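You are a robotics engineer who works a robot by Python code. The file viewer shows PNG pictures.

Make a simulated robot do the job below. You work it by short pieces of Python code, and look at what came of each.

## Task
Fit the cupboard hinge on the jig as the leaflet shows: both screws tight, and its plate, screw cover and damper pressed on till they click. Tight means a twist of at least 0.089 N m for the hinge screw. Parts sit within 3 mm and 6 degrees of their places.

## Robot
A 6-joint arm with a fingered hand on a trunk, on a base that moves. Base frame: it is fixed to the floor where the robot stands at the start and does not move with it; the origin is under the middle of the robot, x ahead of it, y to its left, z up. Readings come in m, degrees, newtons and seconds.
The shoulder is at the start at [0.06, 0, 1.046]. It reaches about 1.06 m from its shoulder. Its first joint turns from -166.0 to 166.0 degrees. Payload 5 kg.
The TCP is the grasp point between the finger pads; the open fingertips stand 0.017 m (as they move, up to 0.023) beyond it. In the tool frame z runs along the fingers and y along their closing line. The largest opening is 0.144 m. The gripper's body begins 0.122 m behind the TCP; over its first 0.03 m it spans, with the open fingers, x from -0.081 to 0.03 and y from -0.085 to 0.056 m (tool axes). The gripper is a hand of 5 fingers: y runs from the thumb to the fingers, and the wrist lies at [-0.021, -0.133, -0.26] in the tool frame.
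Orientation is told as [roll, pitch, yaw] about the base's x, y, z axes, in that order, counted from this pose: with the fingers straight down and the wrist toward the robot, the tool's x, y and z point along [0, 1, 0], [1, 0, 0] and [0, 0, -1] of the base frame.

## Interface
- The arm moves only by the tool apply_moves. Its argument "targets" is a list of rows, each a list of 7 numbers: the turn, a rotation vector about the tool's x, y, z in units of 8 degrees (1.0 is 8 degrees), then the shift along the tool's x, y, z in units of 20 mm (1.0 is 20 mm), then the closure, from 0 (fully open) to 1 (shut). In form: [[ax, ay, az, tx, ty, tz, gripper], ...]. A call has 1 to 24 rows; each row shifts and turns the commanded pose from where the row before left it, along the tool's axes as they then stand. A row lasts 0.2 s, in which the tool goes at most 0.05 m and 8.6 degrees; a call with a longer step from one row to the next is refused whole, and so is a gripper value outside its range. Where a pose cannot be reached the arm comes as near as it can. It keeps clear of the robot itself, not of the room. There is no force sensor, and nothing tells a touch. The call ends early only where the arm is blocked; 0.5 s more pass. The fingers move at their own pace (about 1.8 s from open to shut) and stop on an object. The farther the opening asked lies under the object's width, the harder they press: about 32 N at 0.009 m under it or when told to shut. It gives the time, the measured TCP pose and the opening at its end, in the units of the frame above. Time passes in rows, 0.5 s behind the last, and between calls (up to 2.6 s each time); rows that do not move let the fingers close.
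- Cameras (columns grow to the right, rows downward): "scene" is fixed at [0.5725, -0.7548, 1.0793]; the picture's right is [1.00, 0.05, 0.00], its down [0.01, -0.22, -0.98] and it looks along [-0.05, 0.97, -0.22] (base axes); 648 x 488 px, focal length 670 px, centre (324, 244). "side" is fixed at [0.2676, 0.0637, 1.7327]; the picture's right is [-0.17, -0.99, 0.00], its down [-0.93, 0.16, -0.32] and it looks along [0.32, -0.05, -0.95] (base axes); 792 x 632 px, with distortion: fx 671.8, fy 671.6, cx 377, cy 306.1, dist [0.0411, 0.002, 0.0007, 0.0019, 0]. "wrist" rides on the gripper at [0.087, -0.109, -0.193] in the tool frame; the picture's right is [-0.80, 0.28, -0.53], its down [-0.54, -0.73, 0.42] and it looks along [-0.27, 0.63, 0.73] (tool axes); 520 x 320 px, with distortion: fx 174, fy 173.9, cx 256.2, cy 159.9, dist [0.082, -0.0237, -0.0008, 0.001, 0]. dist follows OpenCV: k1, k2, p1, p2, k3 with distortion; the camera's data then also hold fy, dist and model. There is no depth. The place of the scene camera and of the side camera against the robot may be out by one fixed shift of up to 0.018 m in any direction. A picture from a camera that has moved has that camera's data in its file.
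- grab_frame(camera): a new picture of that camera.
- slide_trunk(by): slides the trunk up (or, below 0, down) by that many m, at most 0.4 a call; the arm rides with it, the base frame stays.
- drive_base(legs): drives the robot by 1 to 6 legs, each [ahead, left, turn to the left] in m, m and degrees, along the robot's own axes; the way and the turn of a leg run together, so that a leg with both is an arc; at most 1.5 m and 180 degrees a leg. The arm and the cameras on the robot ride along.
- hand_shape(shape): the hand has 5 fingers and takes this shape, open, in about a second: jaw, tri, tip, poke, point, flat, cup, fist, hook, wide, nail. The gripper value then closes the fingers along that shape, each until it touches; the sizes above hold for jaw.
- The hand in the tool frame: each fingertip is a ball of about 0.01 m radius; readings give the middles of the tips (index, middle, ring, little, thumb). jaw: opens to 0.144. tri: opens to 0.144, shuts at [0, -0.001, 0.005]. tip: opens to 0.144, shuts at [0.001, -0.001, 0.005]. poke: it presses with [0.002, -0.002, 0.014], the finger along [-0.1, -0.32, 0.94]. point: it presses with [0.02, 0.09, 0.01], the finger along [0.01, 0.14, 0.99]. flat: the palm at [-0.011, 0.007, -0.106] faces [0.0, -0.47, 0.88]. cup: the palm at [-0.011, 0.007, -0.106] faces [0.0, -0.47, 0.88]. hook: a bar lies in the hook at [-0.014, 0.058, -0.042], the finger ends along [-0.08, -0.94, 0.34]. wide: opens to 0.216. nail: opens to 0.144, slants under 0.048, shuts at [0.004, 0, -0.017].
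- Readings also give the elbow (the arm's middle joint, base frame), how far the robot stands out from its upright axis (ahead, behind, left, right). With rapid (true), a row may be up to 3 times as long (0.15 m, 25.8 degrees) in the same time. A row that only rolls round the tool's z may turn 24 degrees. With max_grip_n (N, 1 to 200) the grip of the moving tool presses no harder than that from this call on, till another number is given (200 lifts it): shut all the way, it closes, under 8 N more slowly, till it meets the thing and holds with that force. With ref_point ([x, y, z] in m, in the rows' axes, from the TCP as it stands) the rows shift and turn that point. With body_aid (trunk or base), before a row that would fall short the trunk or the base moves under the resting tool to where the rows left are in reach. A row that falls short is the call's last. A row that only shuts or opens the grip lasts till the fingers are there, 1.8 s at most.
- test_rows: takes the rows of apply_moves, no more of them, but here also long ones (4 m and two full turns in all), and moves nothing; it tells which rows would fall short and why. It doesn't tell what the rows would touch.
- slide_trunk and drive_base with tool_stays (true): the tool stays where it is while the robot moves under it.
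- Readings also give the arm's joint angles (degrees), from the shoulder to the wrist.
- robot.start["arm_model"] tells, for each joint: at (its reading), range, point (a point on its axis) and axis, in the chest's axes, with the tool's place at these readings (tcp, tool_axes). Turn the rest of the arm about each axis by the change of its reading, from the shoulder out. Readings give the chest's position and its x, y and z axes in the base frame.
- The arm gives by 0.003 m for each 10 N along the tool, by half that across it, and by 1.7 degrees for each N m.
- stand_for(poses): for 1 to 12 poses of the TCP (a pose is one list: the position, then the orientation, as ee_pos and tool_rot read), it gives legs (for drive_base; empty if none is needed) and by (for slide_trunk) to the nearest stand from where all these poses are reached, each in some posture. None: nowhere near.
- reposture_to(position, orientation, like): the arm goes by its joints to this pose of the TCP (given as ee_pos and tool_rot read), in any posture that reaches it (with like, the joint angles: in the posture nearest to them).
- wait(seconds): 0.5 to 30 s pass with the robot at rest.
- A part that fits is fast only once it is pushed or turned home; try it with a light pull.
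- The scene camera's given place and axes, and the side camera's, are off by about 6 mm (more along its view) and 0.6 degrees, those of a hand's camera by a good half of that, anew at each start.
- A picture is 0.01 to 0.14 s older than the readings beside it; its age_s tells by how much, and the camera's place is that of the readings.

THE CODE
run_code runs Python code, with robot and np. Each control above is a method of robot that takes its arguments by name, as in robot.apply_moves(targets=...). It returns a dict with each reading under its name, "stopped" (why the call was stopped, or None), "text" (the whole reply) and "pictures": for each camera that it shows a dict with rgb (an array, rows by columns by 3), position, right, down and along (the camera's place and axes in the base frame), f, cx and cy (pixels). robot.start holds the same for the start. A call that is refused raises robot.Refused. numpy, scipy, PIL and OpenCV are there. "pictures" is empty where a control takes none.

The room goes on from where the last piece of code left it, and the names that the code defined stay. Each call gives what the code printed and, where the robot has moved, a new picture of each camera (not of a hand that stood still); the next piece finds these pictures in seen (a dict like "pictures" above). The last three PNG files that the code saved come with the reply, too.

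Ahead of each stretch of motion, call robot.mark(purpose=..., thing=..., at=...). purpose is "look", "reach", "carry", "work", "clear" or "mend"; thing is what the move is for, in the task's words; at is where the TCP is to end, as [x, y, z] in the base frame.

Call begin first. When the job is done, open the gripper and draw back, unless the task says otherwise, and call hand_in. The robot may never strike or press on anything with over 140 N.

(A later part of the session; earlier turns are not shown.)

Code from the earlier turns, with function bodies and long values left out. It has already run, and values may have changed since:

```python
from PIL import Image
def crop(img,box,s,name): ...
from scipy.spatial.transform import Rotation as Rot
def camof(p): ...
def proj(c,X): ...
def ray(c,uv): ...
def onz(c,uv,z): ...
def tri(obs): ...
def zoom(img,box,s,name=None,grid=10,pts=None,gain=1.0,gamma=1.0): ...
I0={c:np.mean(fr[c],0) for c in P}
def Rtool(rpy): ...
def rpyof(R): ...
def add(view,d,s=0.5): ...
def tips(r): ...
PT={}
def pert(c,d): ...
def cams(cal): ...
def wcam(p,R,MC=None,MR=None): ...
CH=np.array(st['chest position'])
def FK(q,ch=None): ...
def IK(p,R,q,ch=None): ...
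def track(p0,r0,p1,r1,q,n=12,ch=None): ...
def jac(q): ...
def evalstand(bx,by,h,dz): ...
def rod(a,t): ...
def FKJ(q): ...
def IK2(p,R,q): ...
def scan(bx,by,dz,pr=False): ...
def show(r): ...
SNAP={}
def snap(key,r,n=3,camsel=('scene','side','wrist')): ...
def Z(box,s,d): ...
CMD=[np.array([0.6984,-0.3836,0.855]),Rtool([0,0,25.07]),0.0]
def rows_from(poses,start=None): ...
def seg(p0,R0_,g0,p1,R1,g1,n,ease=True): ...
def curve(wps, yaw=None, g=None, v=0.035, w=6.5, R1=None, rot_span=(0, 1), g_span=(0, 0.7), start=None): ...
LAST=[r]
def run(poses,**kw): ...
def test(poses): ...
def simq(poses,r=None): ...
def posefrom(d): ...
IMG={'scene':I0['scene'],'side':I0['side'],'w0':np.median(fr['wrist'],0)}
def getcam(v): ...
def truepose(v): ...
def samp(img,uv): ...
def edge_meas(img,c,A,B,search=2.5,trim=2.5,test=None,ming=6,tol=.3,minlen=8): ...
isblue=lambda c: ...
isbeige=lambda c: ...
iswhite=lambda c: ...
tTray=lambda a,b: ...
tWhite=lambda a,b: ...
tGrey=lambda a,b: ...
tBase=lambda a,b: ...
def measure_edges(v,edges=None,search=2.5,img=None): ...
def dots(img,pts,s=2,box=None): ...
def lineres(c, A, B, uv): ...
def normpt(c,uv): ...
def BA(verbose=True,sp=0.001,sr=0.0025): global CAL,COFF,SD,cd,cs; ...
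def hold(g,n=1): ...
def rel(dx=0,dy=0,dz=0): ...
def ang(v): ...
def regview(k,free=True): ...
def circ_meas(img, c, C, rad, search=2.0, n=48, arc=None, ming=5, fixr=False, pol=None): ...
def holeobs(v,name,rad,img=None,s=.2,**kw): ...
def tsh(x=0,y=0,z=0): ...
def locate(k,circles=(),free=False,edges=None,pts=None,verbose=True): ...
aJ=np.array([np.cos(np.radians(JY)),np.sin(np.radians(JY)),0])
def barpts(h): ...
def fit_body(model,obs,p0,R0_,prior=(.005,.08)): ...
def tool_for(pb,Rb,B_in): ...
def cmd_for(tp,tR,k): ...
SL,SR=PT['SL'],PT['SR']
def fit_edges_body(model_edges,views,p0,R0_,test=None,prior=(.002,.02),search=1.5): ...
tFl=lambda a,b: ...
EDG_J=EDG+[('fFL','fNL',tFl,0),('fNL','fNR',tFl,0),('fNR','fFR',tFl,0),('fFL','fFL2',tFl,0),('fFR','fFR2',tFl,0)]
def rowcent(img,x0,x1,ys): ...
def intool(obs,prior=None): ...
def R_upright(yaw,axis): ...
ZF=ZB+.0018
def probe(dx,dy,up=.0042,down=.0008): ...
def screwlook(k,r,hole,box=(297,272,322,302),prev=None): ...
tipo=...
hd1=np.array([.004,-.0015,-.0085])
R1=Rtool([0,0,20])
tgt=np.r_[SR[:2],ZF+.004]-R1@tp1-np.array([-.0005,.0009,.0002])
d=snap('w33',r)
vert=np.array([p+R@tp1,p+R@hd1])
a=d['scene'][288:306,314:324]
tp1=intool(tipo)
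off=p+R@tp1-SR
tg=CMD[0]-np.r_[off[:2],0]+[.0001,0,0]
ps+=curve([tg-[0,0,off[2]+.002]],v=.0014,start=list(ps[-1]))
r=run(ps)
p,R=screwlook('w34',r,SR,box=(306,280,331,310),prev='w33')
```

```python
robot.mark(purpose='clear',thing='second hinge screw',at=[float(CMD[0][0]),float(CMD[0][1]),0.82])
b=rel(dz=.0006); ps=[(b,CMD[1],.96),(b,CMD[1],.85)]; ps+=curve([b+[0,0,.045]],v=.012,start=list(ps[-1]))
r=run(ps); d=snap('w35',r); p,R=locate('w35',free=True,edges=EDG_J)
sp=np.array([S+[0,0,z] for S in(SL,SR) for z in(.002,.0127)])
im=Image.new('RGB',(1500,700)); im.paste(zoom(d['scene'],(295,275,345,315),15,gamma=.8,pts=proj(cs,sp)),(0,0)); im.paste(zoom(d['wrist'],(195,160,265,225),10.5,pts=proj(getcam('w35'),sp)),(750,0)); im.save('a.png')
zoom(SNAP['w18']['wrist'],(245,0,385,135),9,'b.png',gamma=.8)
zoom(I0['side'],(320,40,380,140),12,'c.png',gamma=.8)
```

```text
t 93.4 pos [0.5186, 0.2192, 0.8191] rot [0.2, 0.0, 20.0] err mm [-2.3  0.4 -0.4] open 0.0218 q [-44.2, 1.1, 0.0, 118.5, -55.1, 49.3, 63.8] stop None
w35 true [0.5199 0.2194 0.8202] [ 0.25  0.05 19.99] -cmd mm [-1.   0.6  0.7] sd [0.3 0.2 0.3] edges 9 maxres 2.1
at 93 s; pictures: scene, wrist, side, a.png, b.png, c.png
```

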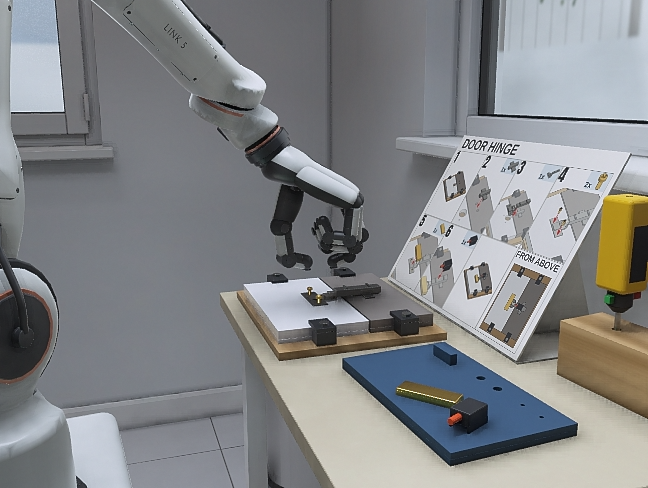

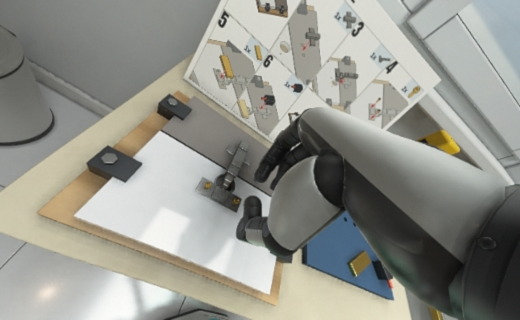

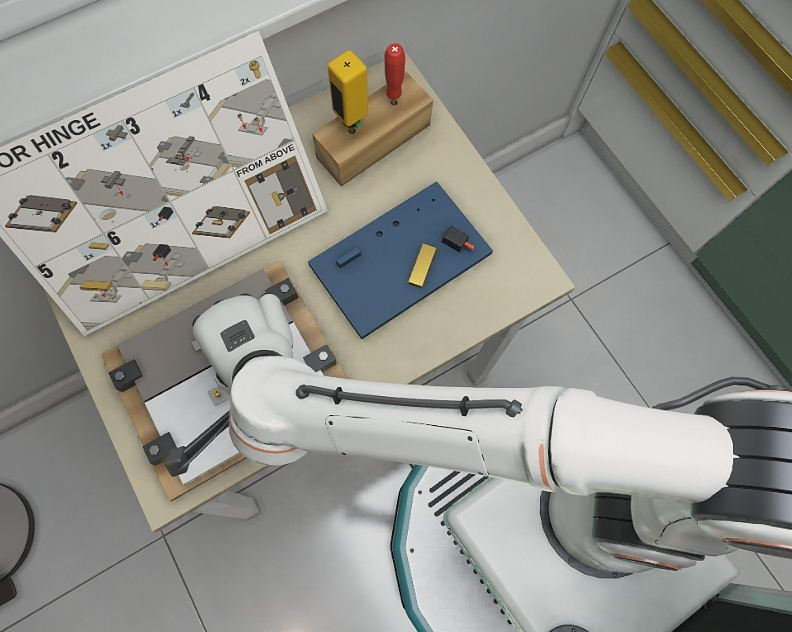

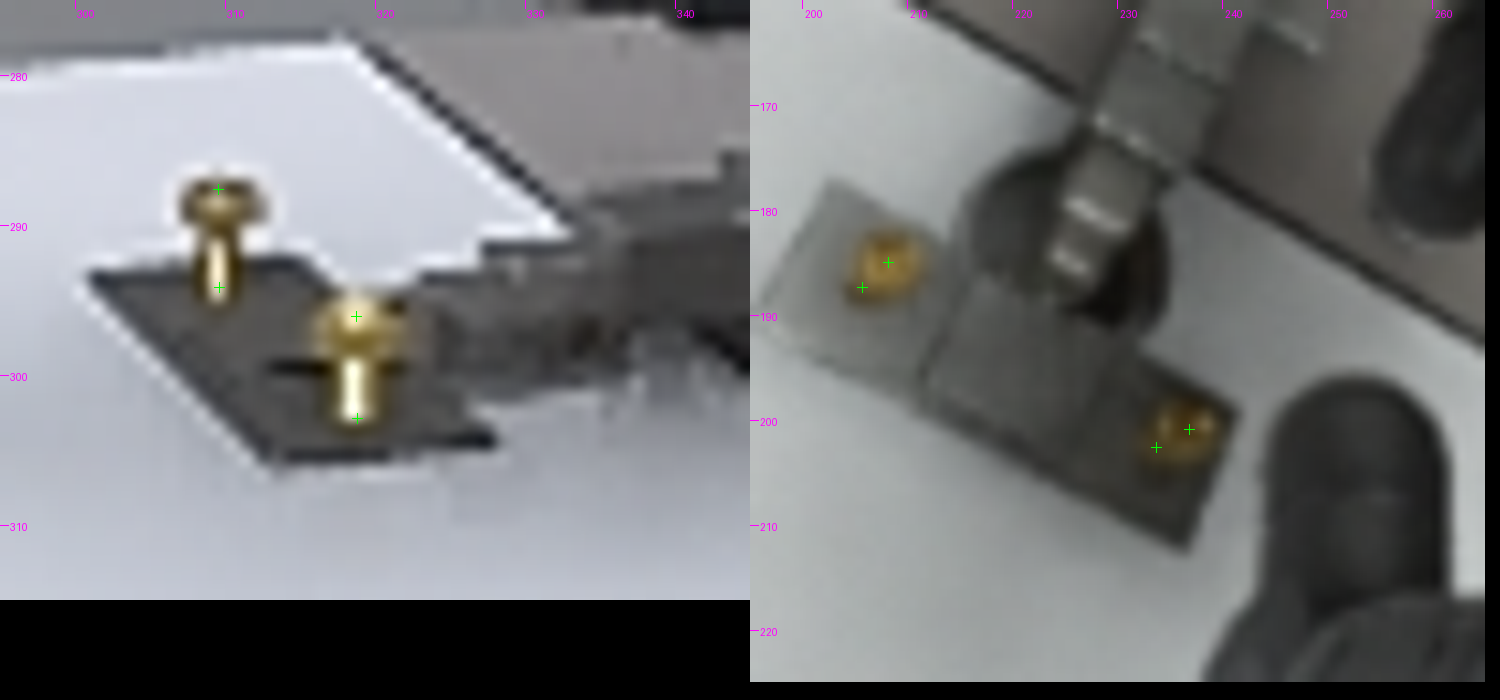

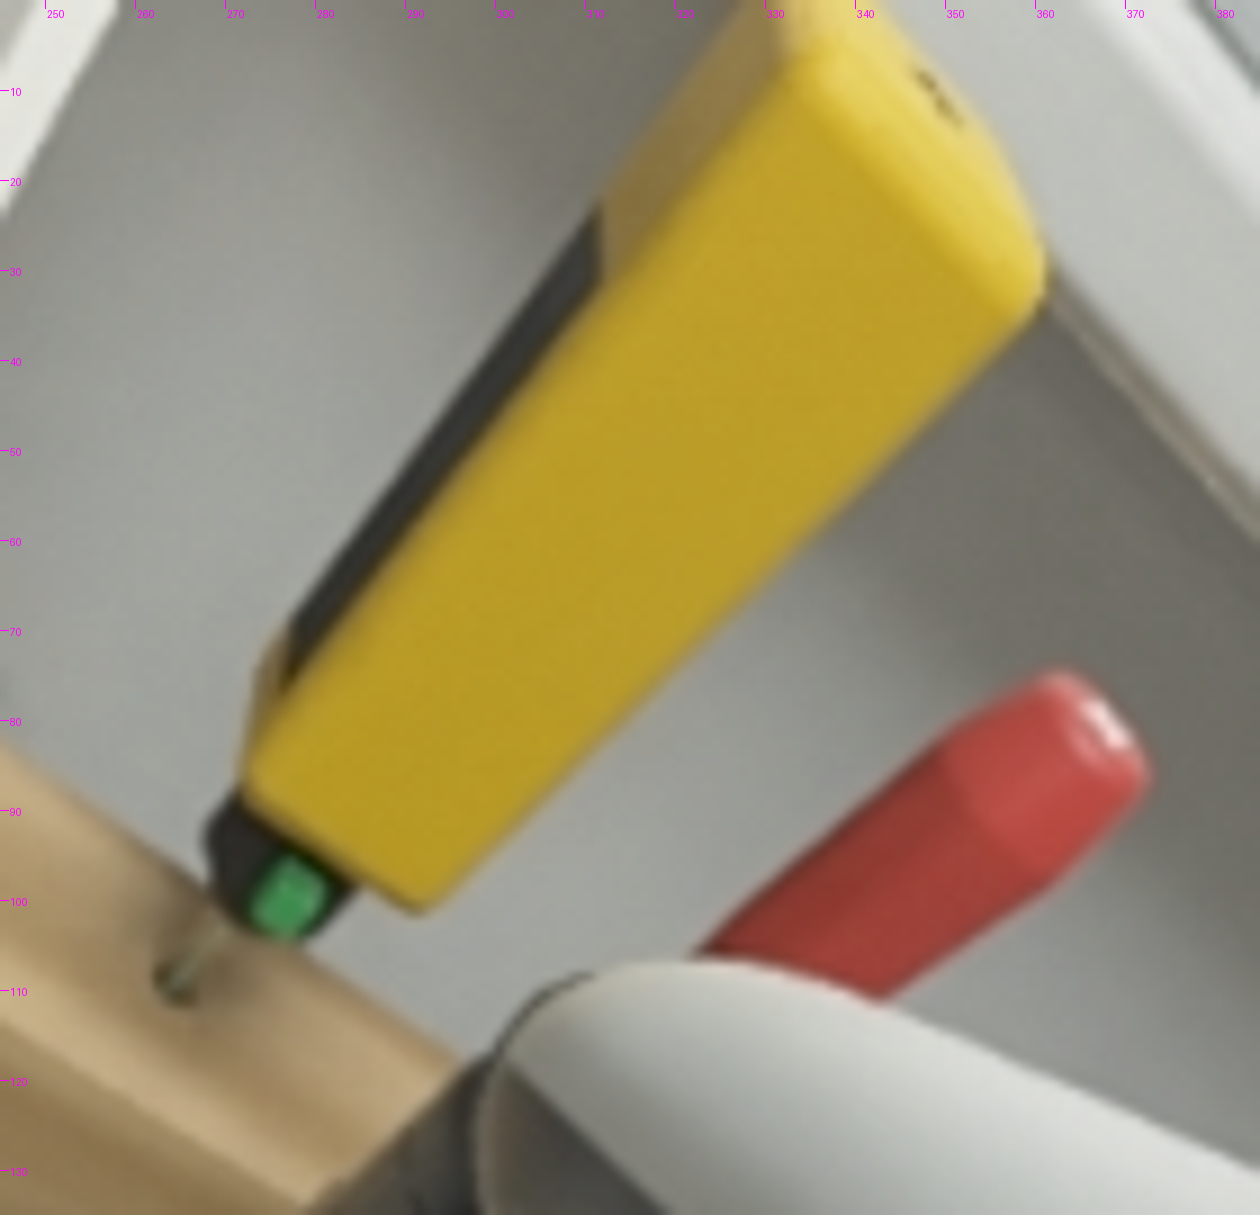

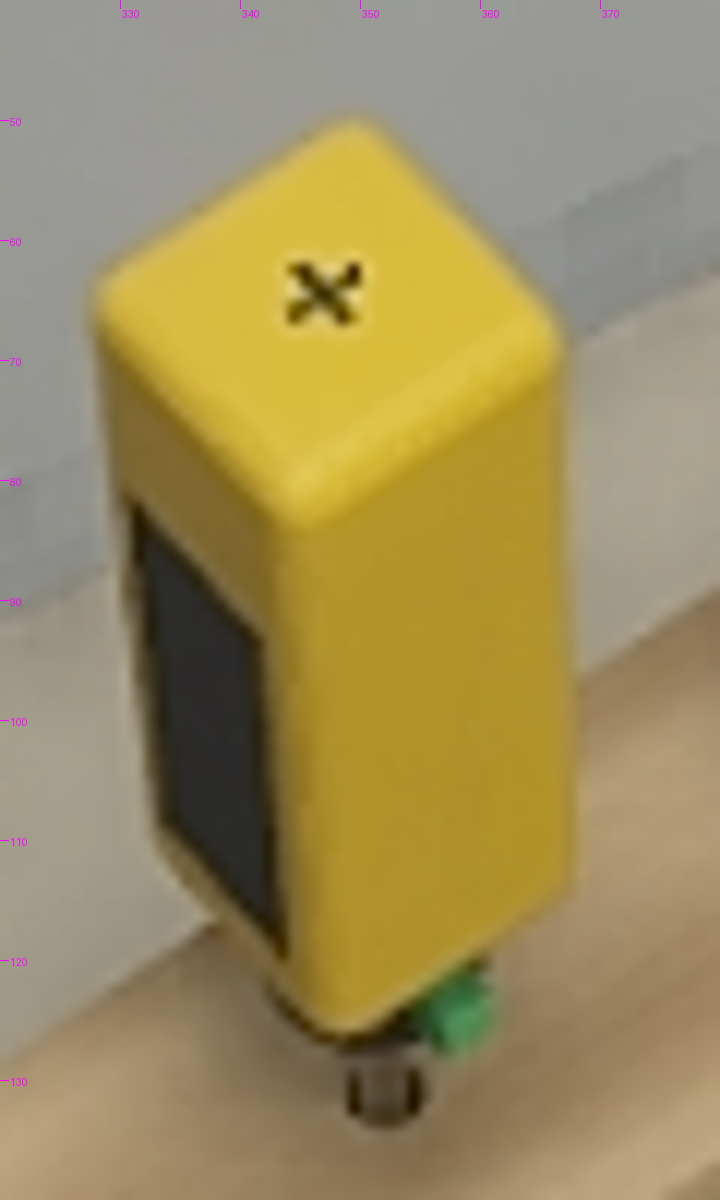

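```python
c18=getcam('w18')
Yt,e=tri([(cd,(320+324/12,40+292/12)),(cs,(540+537/6,180+97/6)),(c18,(245+940/9,97/9))]); print('top',Yt,np.round(e,1))
Yh,e=tri([(cd,(320+385/12,40+1092/12)),(cs,(540+460/6,180+895/6)),(c18,(245+175/9,984/9))]); print('hole',Yh,np.round(e,1))
G,e=tri([(cd,(320+462/12,40+1022/12)),(cs,(540+404/6,180+717/6)),(c18,(245+287/9,902/9))]); print('green',G,np.round(e,1),np.linalg.norm((G-Yt)[:2]),ang(Yt-G))
pn,e=tri([(cd,(320+263/12,40+637/12)),(c18,(245+604/9,278/9))]); print('pad top near',pn,np.round(e,1))
pf,e=tri([(cd,(320+128/12,40+490/12)),(c18,(245+599/9,200/9))]); print('pad top far',pf,np.round(e,1),ang(pf-pn))
print('pad bottom near',onz(cd,(320+287/12,40+962/12),0.865))
for uv in [(350,113),(85,295),(290,535),(568,340)]: print(onz(cd,(320+uv[0]/12,40+uv[1]/12),Yt[2]-.003))
print(ang(PT['KNL']-PT['KNR'])-90,PT['Rtop'],PT['Rhole'])
def boxpts(c,yaw,hx,hy,z0,z1):
    Rz=Rot.from_euler('z',yaw,degrees=True).as_matrix(); return np.array([np.r_[c[:2],0]+Rz@[x,y,z] for x in(-hx,hx) for y in(-hy,hy) for z in(z0,z1)])
bp=boxpts((Yt+Yh)/2,29,.019,.019,.854,Yt[2])
zoom(I0['scene'],(585,185,648,340),8,'a.png',pts=proj(cs,np.r_[bp,[G,[Yh[0],Yh[1],.83]]]))
zoom(I0['side'],(320,40,380,140),12,'c.png',gamma=.8,pts=proj(cd,bp))
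```

```text
top [0.8785 0.0148 0.9667] [[-0.1  0.2]
 [ 0.2 -0.2]
 [ 0.1  0.1]]
hole [0.8776 0.0138 0.8104] [[ 0.  -0. ]
 [ 0.1 -0.2]
 [-0.2  0.1]]
green [0.8606 0.0054 0.8492] [[-0.2 -0.1]
 [ 0.1 -0.4]
 [-0.1  0.5]] 0.020213464305245905 27.65475694250431
pad top near [0.8563 0.0269 0.9369] [[-0.3  0.2]
 [ 0.3  0.2]]
pad top far [0.8794 0.0394 0.9363] [[-0.3  0.2]
 [ 0.3  0.2]] 28.505092795363034
pad bottom near [0.862  0.0265 0.865 ]
[0.9049 0.0077 0.9637]
[0.8853 0.0412 0.9637]
[0.8496 0.0231 0.9637]
[ 0.8701 -0.0119  0.9637]
28.726904211949844 [ 0.9175 -0.0589  0.9363] [ 0.9182 -0.0603  0.8103]
at 93 s; pictures: a.png, c.png
```

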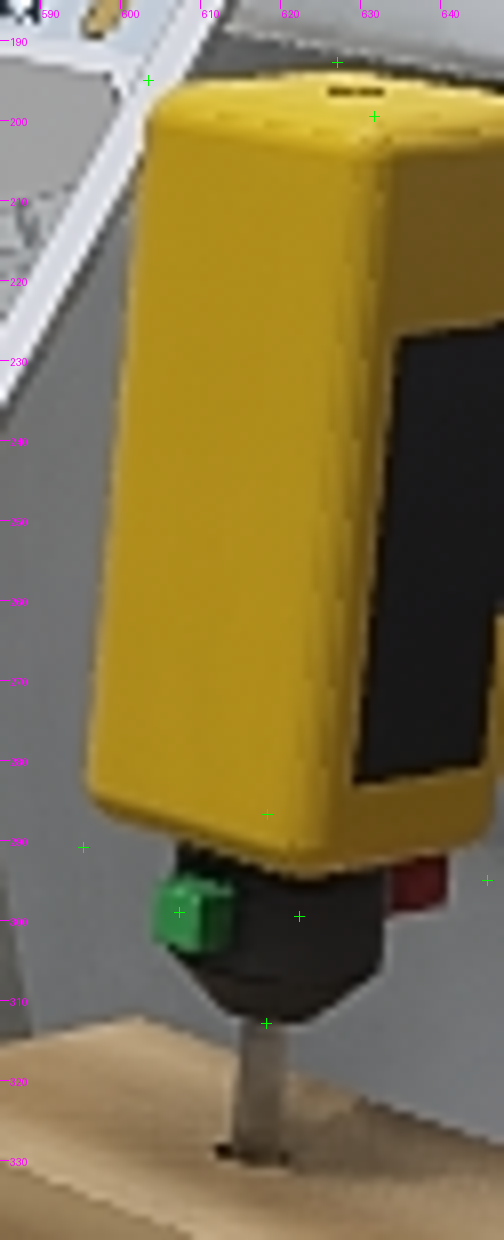

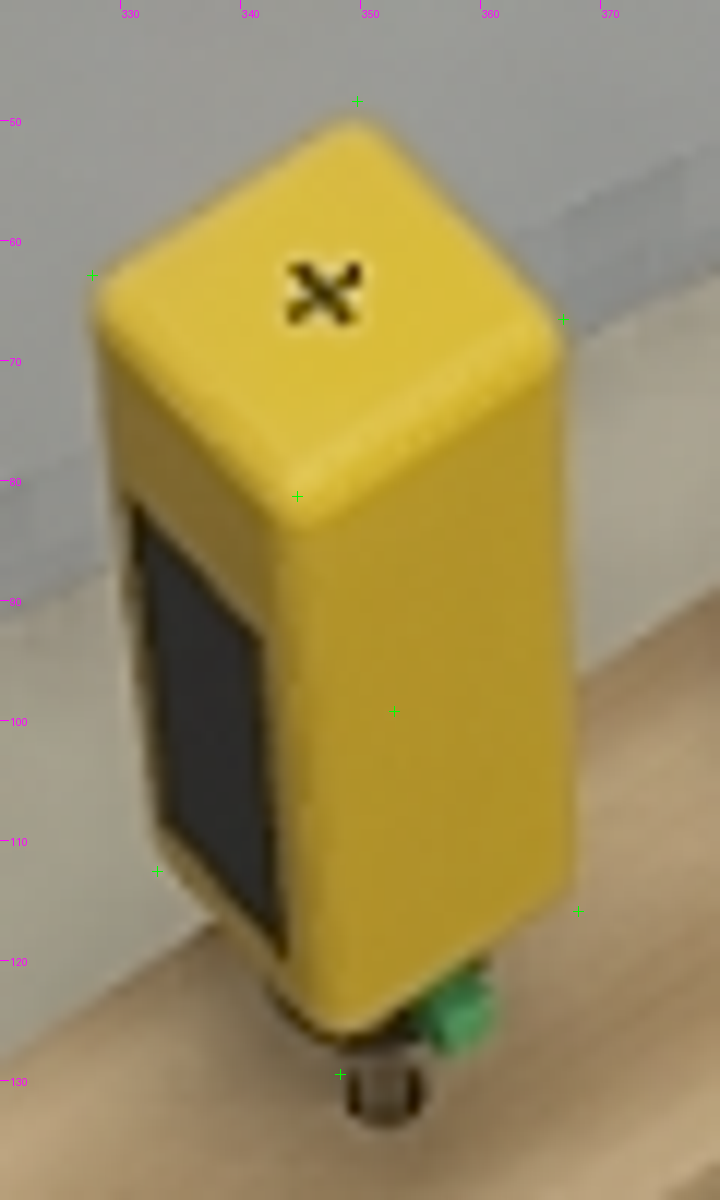

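```python
zoom(I0['side'],(0,0,470,170),3.2,'a.png')
zoom(I0['scene'],(385,100,648,210),5.5,'b.png')
zoom(IMG['w1'],(150,0,400,150),6,'c.png')
```

```text
at 93 s; pictures: a.png, b.png, c.png
```

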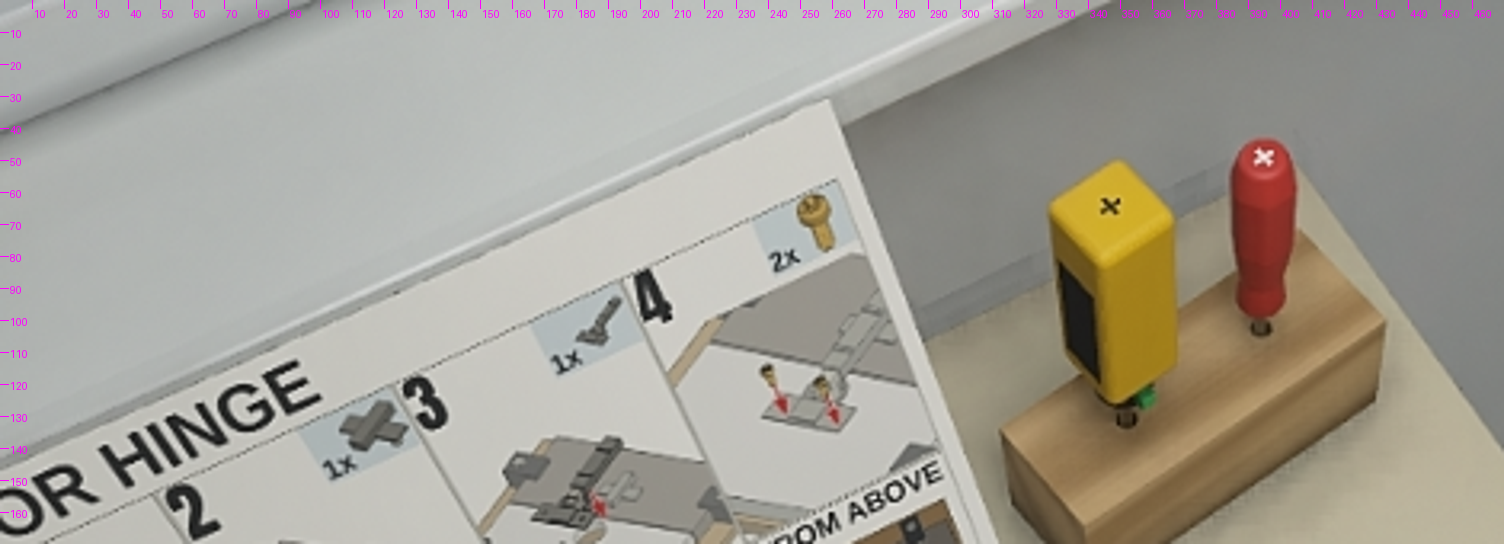

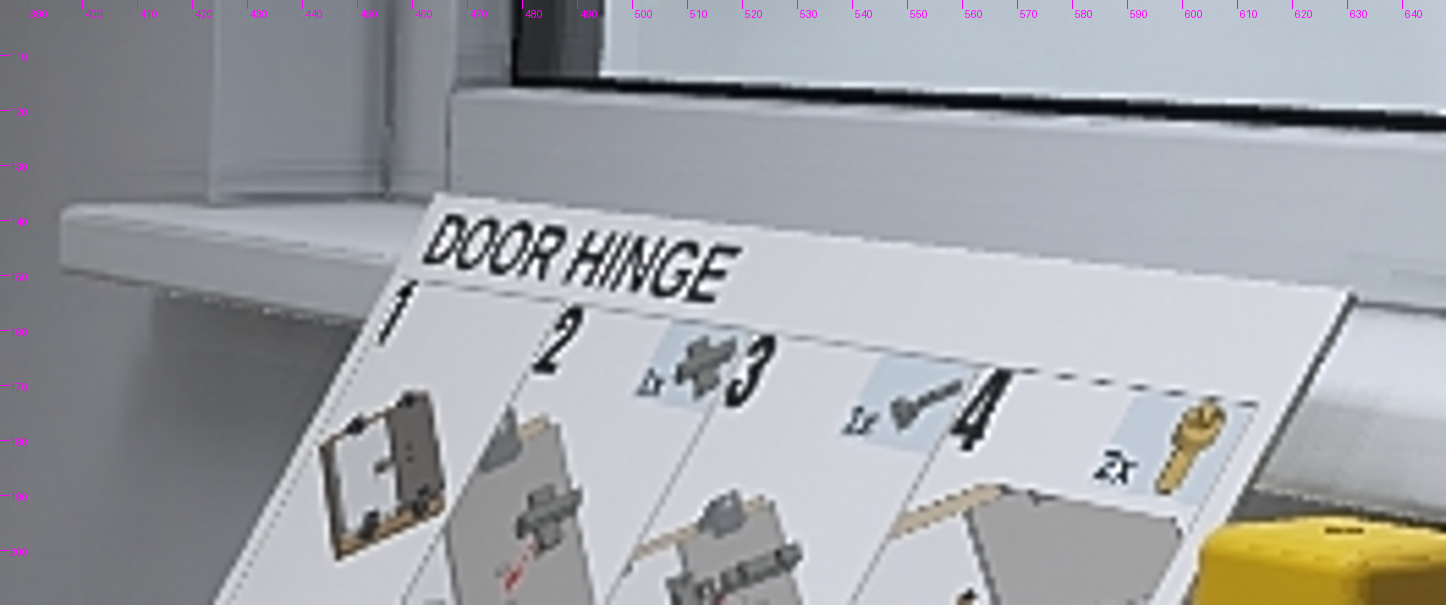

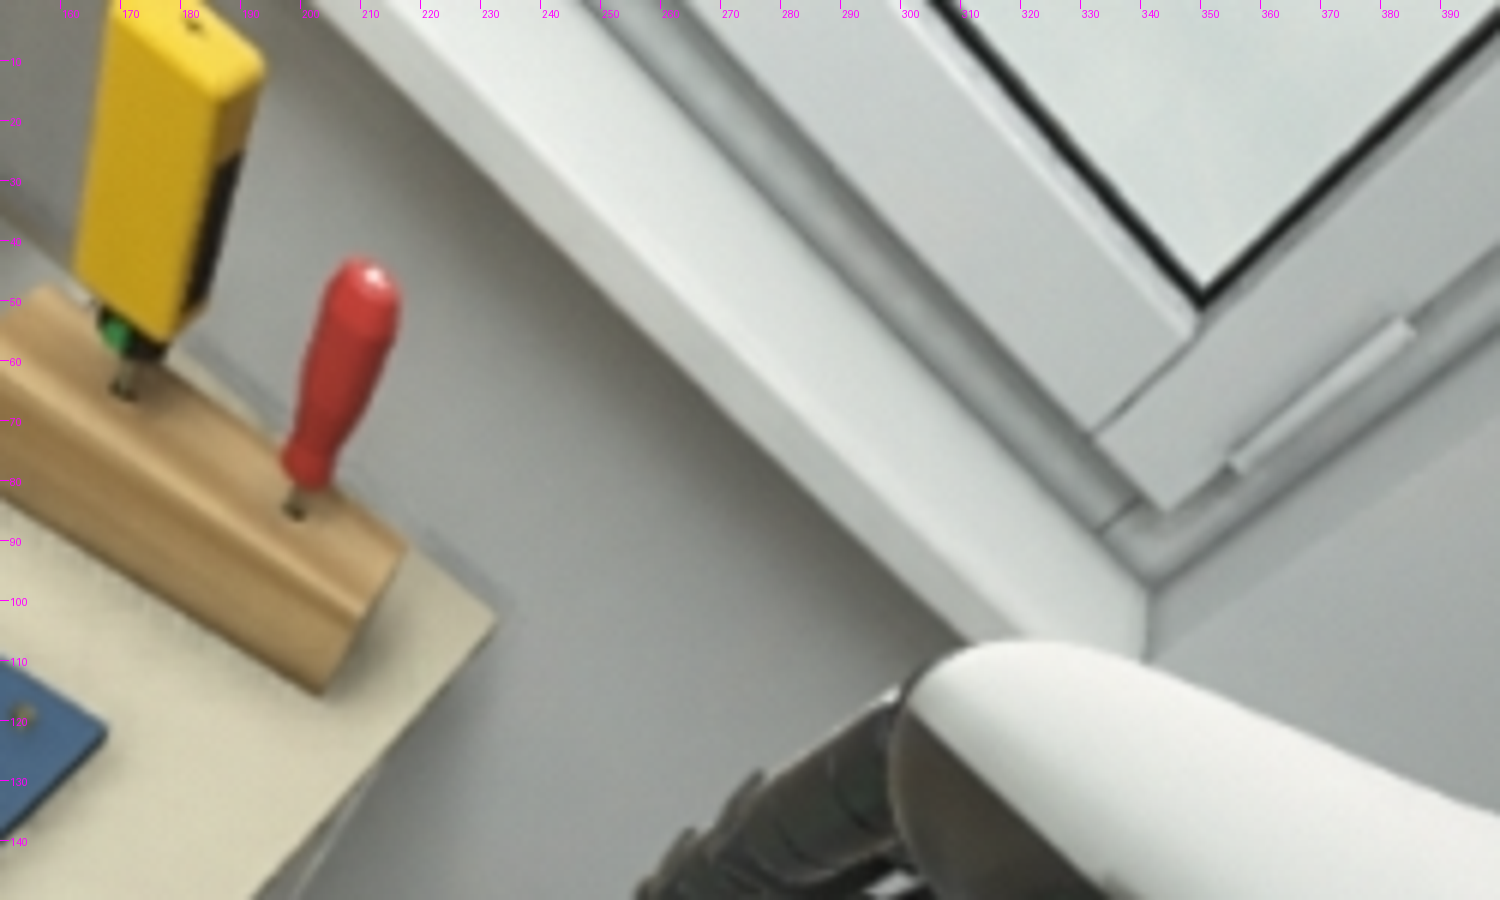

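```python
def plane(c,u1,u2): n=np.cross(ray(c,u1),ray(c,u2)); return n/np.linalg.norm(n),c['C']
def hit(c,uv,pl): d=ray(c,uv); return c['C']+d*((pl[1]-c['C'])@pl[0])/(d@pl[0])
pl=plane(cs,(385+60/5.5,100+266/5.5),(648,100+513/5.5))
for uv in [(845/3.2,124/3.2),(1100/3.2,3/3.2)]: X=hit(cd,uv,pl); print(X,X@aJ)
for uv in [(150+305/6,0),(150+975/6,640/6)]: X=hit(getcam('w1'),uv,pl); print(X,X@aJ)
Yc=np.array([.8782,.0144,0]); print('driver a',Yc@aJ)
r=LAST[0]; A=np.array(r['chest axes']).T; c0_=np.array(r['chest position'])
for dz in(.1,.15,.2,.25):
    q=np.array([12,50,0,50,0,110,-145.]); out=[]
    for p_,y in(([.8782,.0144,1.0],118.5),([.8782,.0144,.905],118.5),([.7,.1,.99],115),([.5,.268,.94],111)):
        q,e,sv=IK2(A.T@(np.array(p_)-c0_-[0,0,dz])+CH,A.T@Rtool([0,0,y]),q); out.append((q.round(0).tolist(),round(e,4),round(sv,3)))
    print(dz,out)
```

```text
[0.951  0.1218 0.9534] 0.9327949110037758
[0.9975 0.0018 0.9529] 0.9339496418009178
[0.9667 0.0613 0.9545] 0.9261502024014623
[ 1.1284 -0.315   0.9503] 0.9447282778510318
driver a 0.8268017787134333
0.1 [([13.0, 64.0, 0.0, 10.0, -20.0, 147.0, -153.0], np.float64(0.0005), np.float64(0.003)), ([13.0, 87.0, 0.0, -19.0, -30.0, 160.0, -160.0], np.float64(0.0), np.float64(0.043)), ([2.0, 99.0, 0.0, -59.0, -30.0, 171.0, -136.0], np.float64(0.0654), np.float64(0.003)), ([-26.0, 111.0, 0.0, -79.0, -43.0, 170.0, -113.0], np.float64(0.0059), np.float64(0.001))]
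0.15 [([13.0, 55.0, 0.0, 35.0, -8.0, 125.0, -147.0], np.float64(0.0), np.float64(0.039)), ([13.0, 55.0, 0.0, 47.0, 0.0, 109.0, -146.0], np.float64(0.0), np.float64(0.059)), ([1.0, 23.0, 0.0, 88.0, 13.0, 89.0, -130.0], np.float64(0.0), np.float64(0.11)), ([-26.0, 15.0, 0.0, 106.0, 30.0, 56.0, -102.0], np.float64(0.0), np.float64(0.106))]
0.2 [([13.0, 54.0, 0.0, 43.0, -3.0, 116.0, -146.0], np.float64(0.0), np.float64(0.052)), ([13.0, 58.0, 0.0, 50.0, 3.0, 103.0, -146.0], np.float64(0.0), np.float64(0.063)), ([1.0, 25.0, 0.0, 92.0, 16.0, 83.0, -132.0], np.float64(0.0), np.float64(0.112)), ([-26.0, 19.0, 0.0, 108.0, 36.0, 51.0, -107.0], np.float64(0.0), np.float64(0.097))]
0.25 [([13.0, 56.0, 0.0, 48.0, 1.0, 108.0, -146.0], np.float64(0.0), np.float64(0.059)), ([13.0, 61.0, 0.0, 52.0, 6.0, 98.0, -146.0], np.float64(0.0), np.float64(0.065)), ([1.0, 29.0, 0.0, 94.0, 20.0, 77.0, -134.0], np.float64(0.0), np.float64(0.113)), ([-26.0, 24.0, 0.0, 110.0, 43.0, 46.0, -113.0], np.float64(0.0), np.float64(0.088))]
at 93 s; pictures: none, as the robot has not moved
```

```python
robot.mark(purpose='reach',thing='cordless screwdriver',at=[.8782,.0144,.905])
r=robot.slide_trunk(by=0.2); show(r); CMD[0]=CMD[0]+[0,0,.2]
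r=robot.hand_shape(shape='tri'); LAST[0]=r; CMD[2]=0.0; show(r)
ps=curve([[0.72,0.08,1.02],[.8782,.0144,1.012],[.8787,.0144,0.995]],yaw=118.5,g=0.6,w=5.5,rot_span=(0,.85))
test(ps); simq(ps)
r=run(ps,max_grip_n=200); print(r['fingertips']); d=snap('w36',r); p,R=locate('w36',free=True); print('driver top in tool',R.T@(Yt-p))
tt=p+np.array(r['fingertips'])@R.T
zoom(d['side'],(290,0,430,140),8,'a.png',gamma=.8,pts=proj(cd,tt))
zoom(d['wrist'],(180,130,310,260),8,'b.png',gamma=.8,pts=proj(getcam('w36'),np.r_[tt,[Yt]]))
```

```text
{'time': 96.4, 'ee_pos': [0.5209, 0.2193, 1.019], 'tool_rot': [0.2, 0.1, 20.0], 'opening': 0.0218, 'joint angles': [-44.2, 1.2, 0.0, 118.4, -54.9, 49.4, 63.5], 'stopped': None}
{'time': 97.3, 'ee_pos': [0.5209, 0.2194, 1.0192], 'tool_rot': [0.2, 0.1, 20.1], 'opening': 0.1323, 'joint angles': [-44.2, 1.2, 0.0, 118.3, -54.9, 49.4, 63.4], 'stopped': None}
every row is in reach
fingertips at the last pose, as now bent (base frame): [[0.831, 0.076, 0.988], [0.849, 0.092, 0.989], [0.914, 0.023, 1.072], [0.928, 0.029, 1.081], [0.917, -0.058, 0.991]]
end q [  13.   54.    0.   43.   -3.  115. -146.] minsv 0.052 max dq 23.8 e 0.0001
t 103.6 pos [0.8778, 0.0154, 0.9928] rot [0.1, -0.1, 118.2] err mm [-0.9  1.  -2.2] open 0.0578 q [13.1, 53.8, 0.0, 44.1, -2.3, 114.2, -145.5] stop None
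[[0.0116, 0.0391, 0.0058], [-0.0129, 0.0393, 0.0057], [-0.0366, -0.0108, -0.0788], [-0.0526, -0.0119, -0.088], [-0.0005, -0.04, 0.0042]]
w36 true [0.8779 0.0151 0.993 ] [  0.12  -0.16 118.22] -cmd mm [-0.8  0.7 -2. ] sd [0.7 0.7 0.9] edges 6 maxres 0.7
driver top in tool [-0.0004 -0.0007  0.0263]
at 104 s; pictures: scene, wrist, side, a.png, b.png
```

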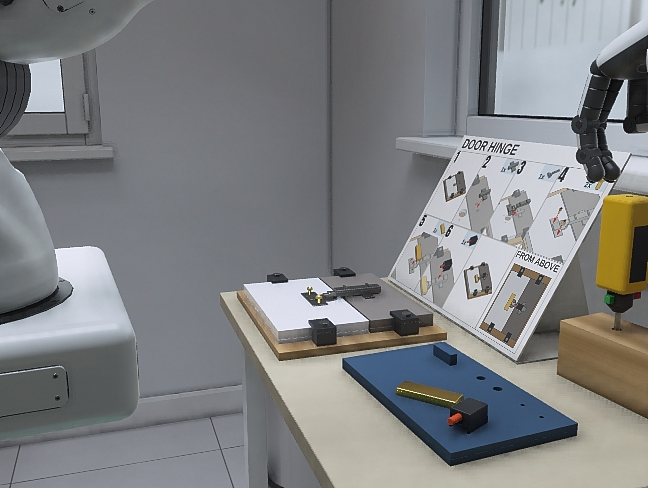

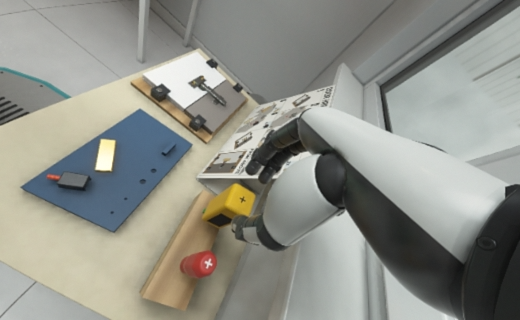

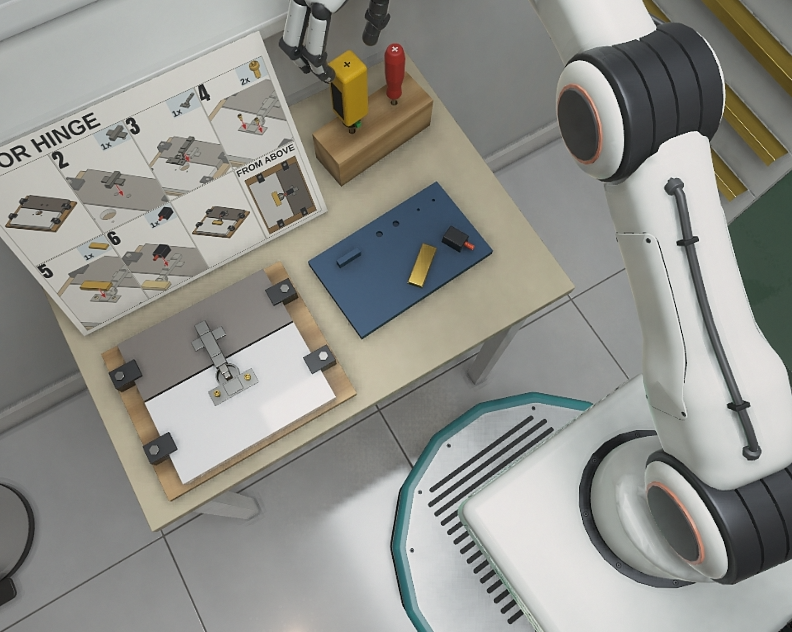

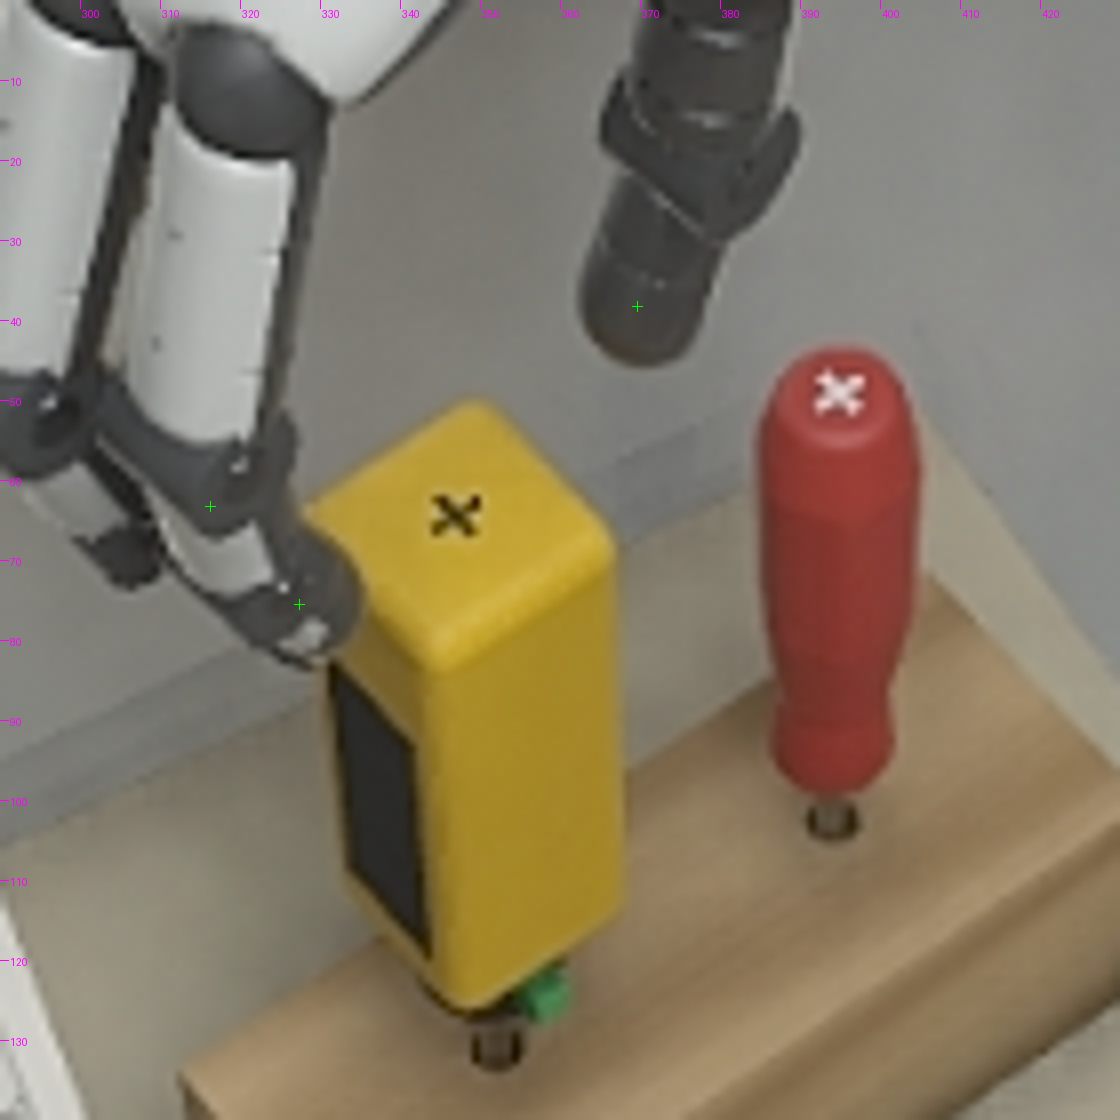

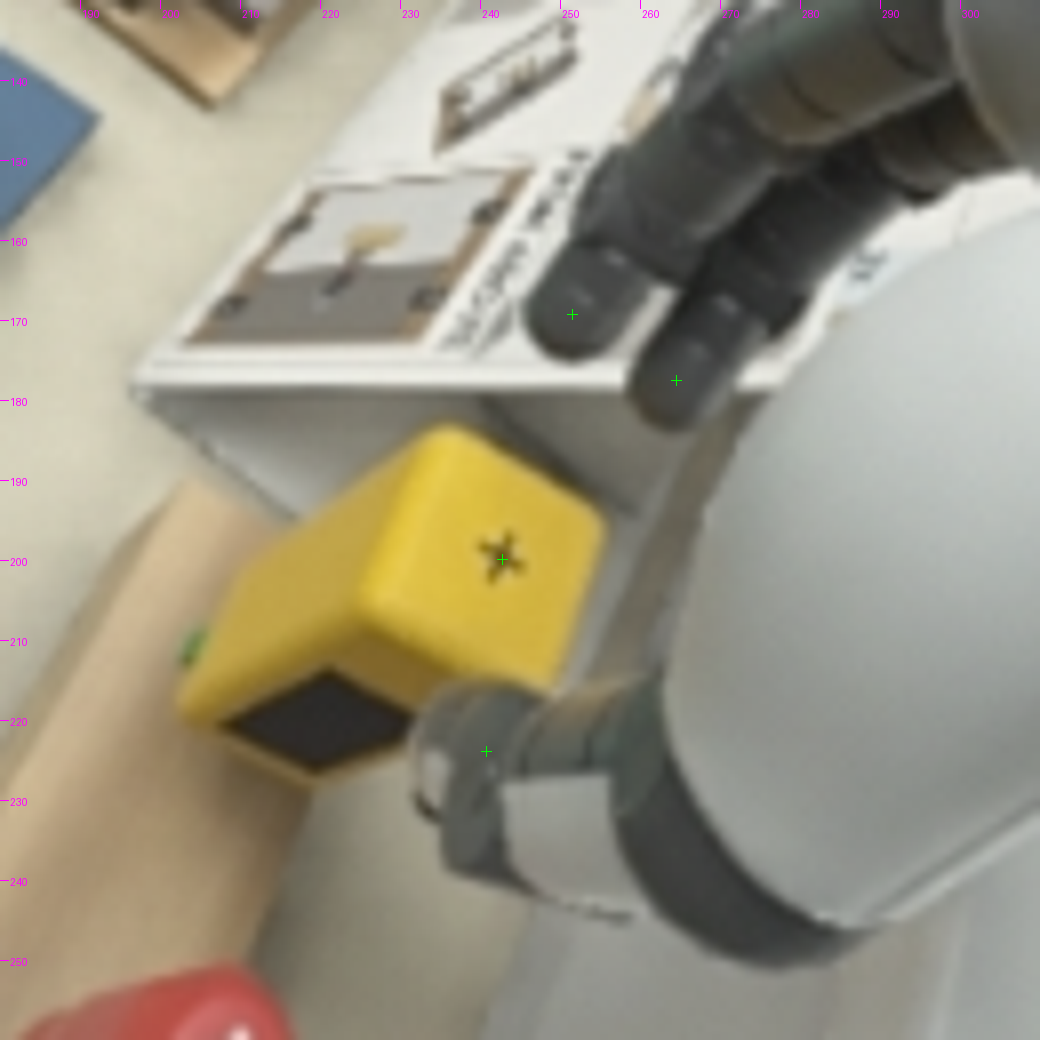

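```python
tg=CMD[0]+tsh(-.0004,-.001)
r=run(curve([[tg[0],tg[1],0.911]],v=.013,g=.625,yaw=118.7)); print(r['fingertips']); d=snap('w37',r); p,R=locate('w37',free=True); print('driver top in tool',R.T@(Yt-p))
tt=p+np.array(r['fingertips'])@R.T
zoom(d['side'],(280,0,430,150),7.5,'a.png',gamma=.8,pts=proj(cd,tt))
zoom(d['scene'],(540,100,648,345),5,'b.png',gamma=.8,pts=proj(cs,tt))
```

```text
t 105.4 pos [0.8784, 0.0138, 0.9095] rot [0.3, -0.1, 118.9] err mm [-1.1  0.1 -1.5] open 0.0545 q [13.1, 57.2, 0.0, 49.8, 2.5, 104.4, -146.2] stop None
[[0.0117, 0.0366, 0.0064], [-0.0128, 0.0367, 0.0062], [-0.0353, -0.0099, -0.0773], [-0.0504, -0.0125, -0.0877], [0.0, -0.0378, 0.0038]]
w37 true [0.8773 0.0151 0.9093] [  0.33   0.16 118.87] -cmd mm [-2.2  1.4 -1.7] sd [0.8 0.9 0.9] edges 6 maxres 4.6
driver top in tool [-0.0006 -0.001  -0.0574]
at 105 s; pictures: scene, wrist, side, a.png, b.png
```

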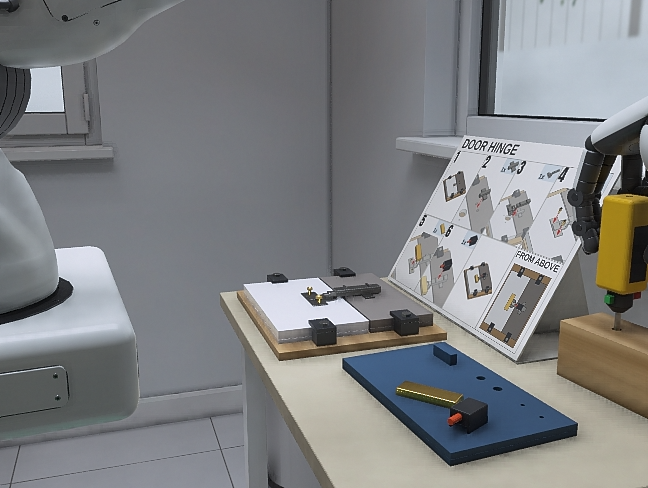

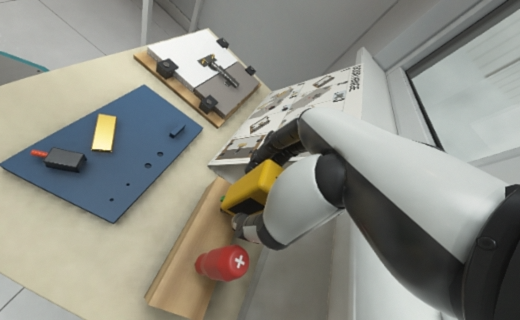

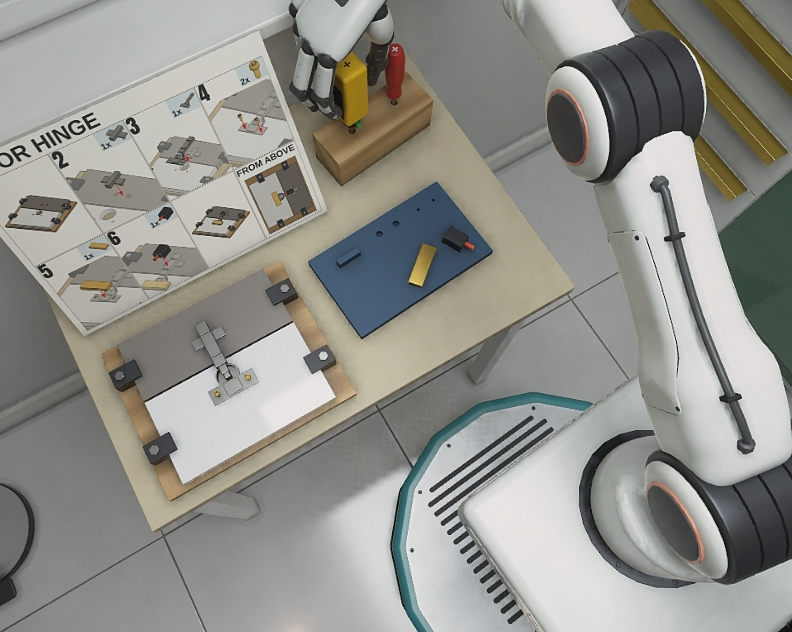

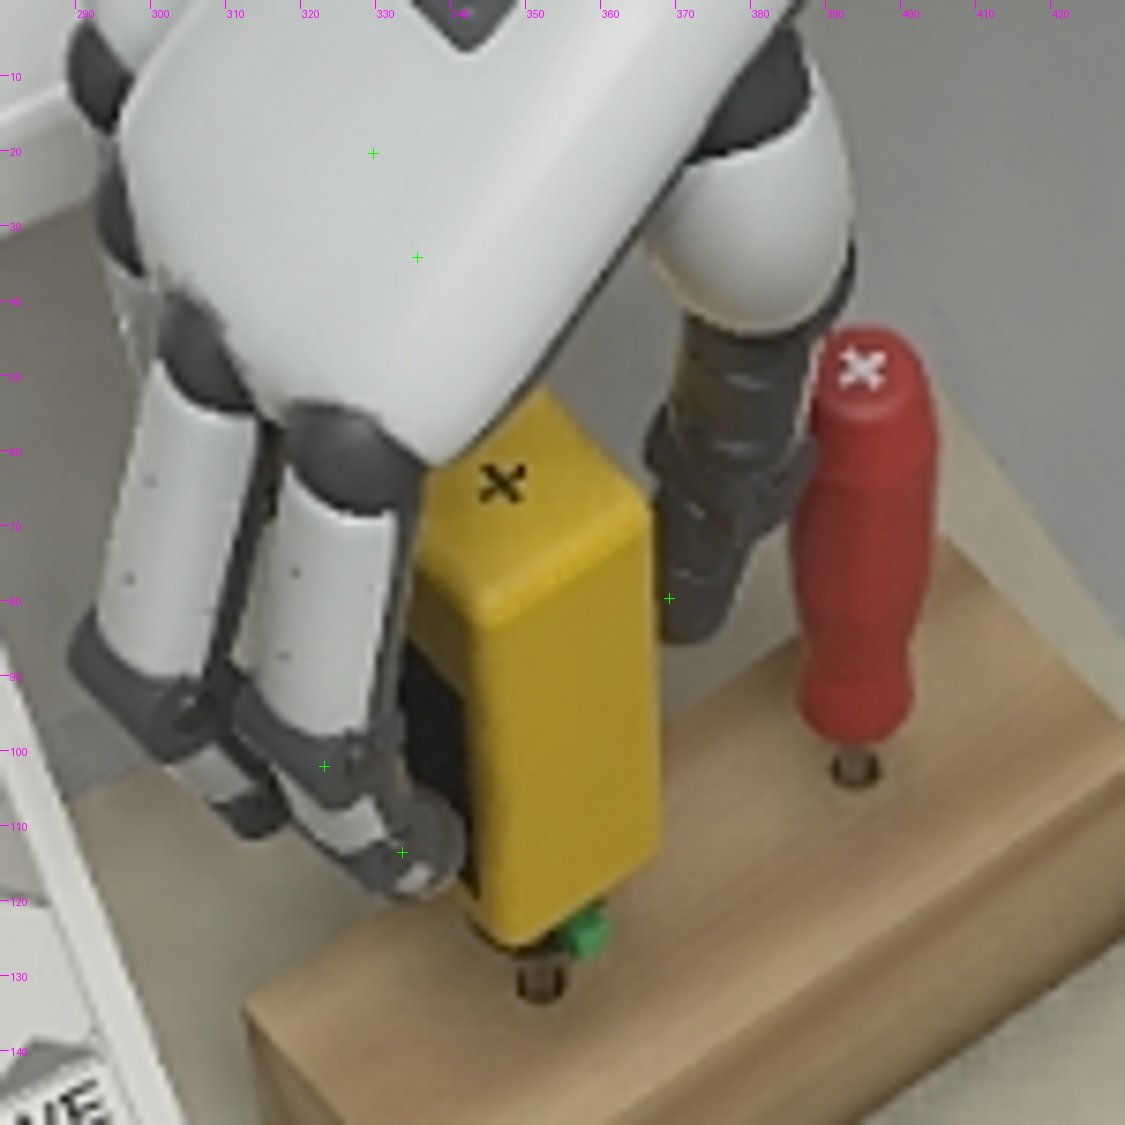

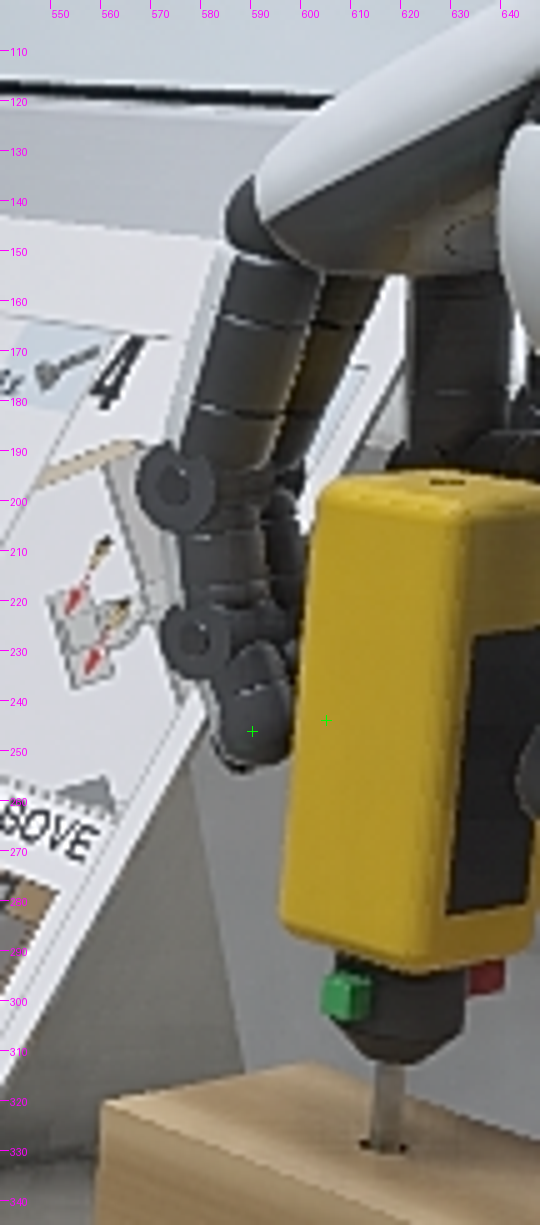

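```python
r=run(hold(1.0,2),max_grip_n=200); print(r['fingertips']); d=snap('w38',r); p,R=locate('w38',free=True)
DRV_PICK=(CMD[0].copy(),CMD[1].copy())
robot.mark(purpose='carry',thing='cordless screwdriver',at=[float(SL[0]),float(SL[1]),0.93])
r=run(curve([rel(dz=.08)],v=.012)); print(r['fingertips']); d=snap('w39',r); p,R=locate('w39',free=True)
ax=np.array([p+R@np.array([0,-.001,z]) for z in(.08,.1,.12,.14,.16)])
zoom(d['scene'],(570,190,648,340),8,'a.png',gamma=.8,pts=proj(cs,ax))
zoom(d['side'],(310,30,400,150),9,'b.png',gamma=.8,pts=proj(cd,ax))
zoom(d['wrist'],(170,150,290,250),10,'c.png',gamma=.8,pts=proj(getcam('w39'),ax))
```

```text
t 107.1 pos [0.8785, 0.0141, 0.9097] rot [0.3, -0.1, 118.9] err mm [-1.   0.4 -1.3] open 0.0347 q [13.1, 57.2, 0.0, 49.8, 2.6, 104.3, -146.2] stop None
[[0.0137, 0.0265, 0.0055], [-0.0126, 0.0273, 0.0049], [-0.0348, -0.0087, -0.0878], [-0.0516, -0.0102, -0.096], [-0.0011, -0.0303, 0.0045]]
w38 true [0.8775 0.0156 0.9096] [  0.32   0.16 118.84] -cmd mm [-2.   1.9 -1.4] sd [0.8 0.9 0.9] edges 6 maxres 4.5
t 108.8 pos [0.8784, 0.0131, 0.9899] rot [0.2, -0.2, 118.8] err mm [-1.1 -0.6 -1.1] open 0.0343 q [13.1, 54.5, 0.0, 43.4, -2.7, 114.7, -146.2] stop None
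[[0.0137, 0.0265, 0.0055], [-0.0126, 0.0273, 0.0049], [-0.0354, -0.0072, -0.0929], [-0.0512, -0.0084, -0.0991], [-0.0011, -0.0303, 0.0045]]
w39 true [0.8792 0.0137 0.9897] [  0.08  -0.2  118.71] -cmd mm [-0.3  0.  -1.3] sd [0.8 0.7 0.9] edges 6 maxres 0.9
at 109 s; pictures: scene, wrist, side, a.png, b.png, c.png
```

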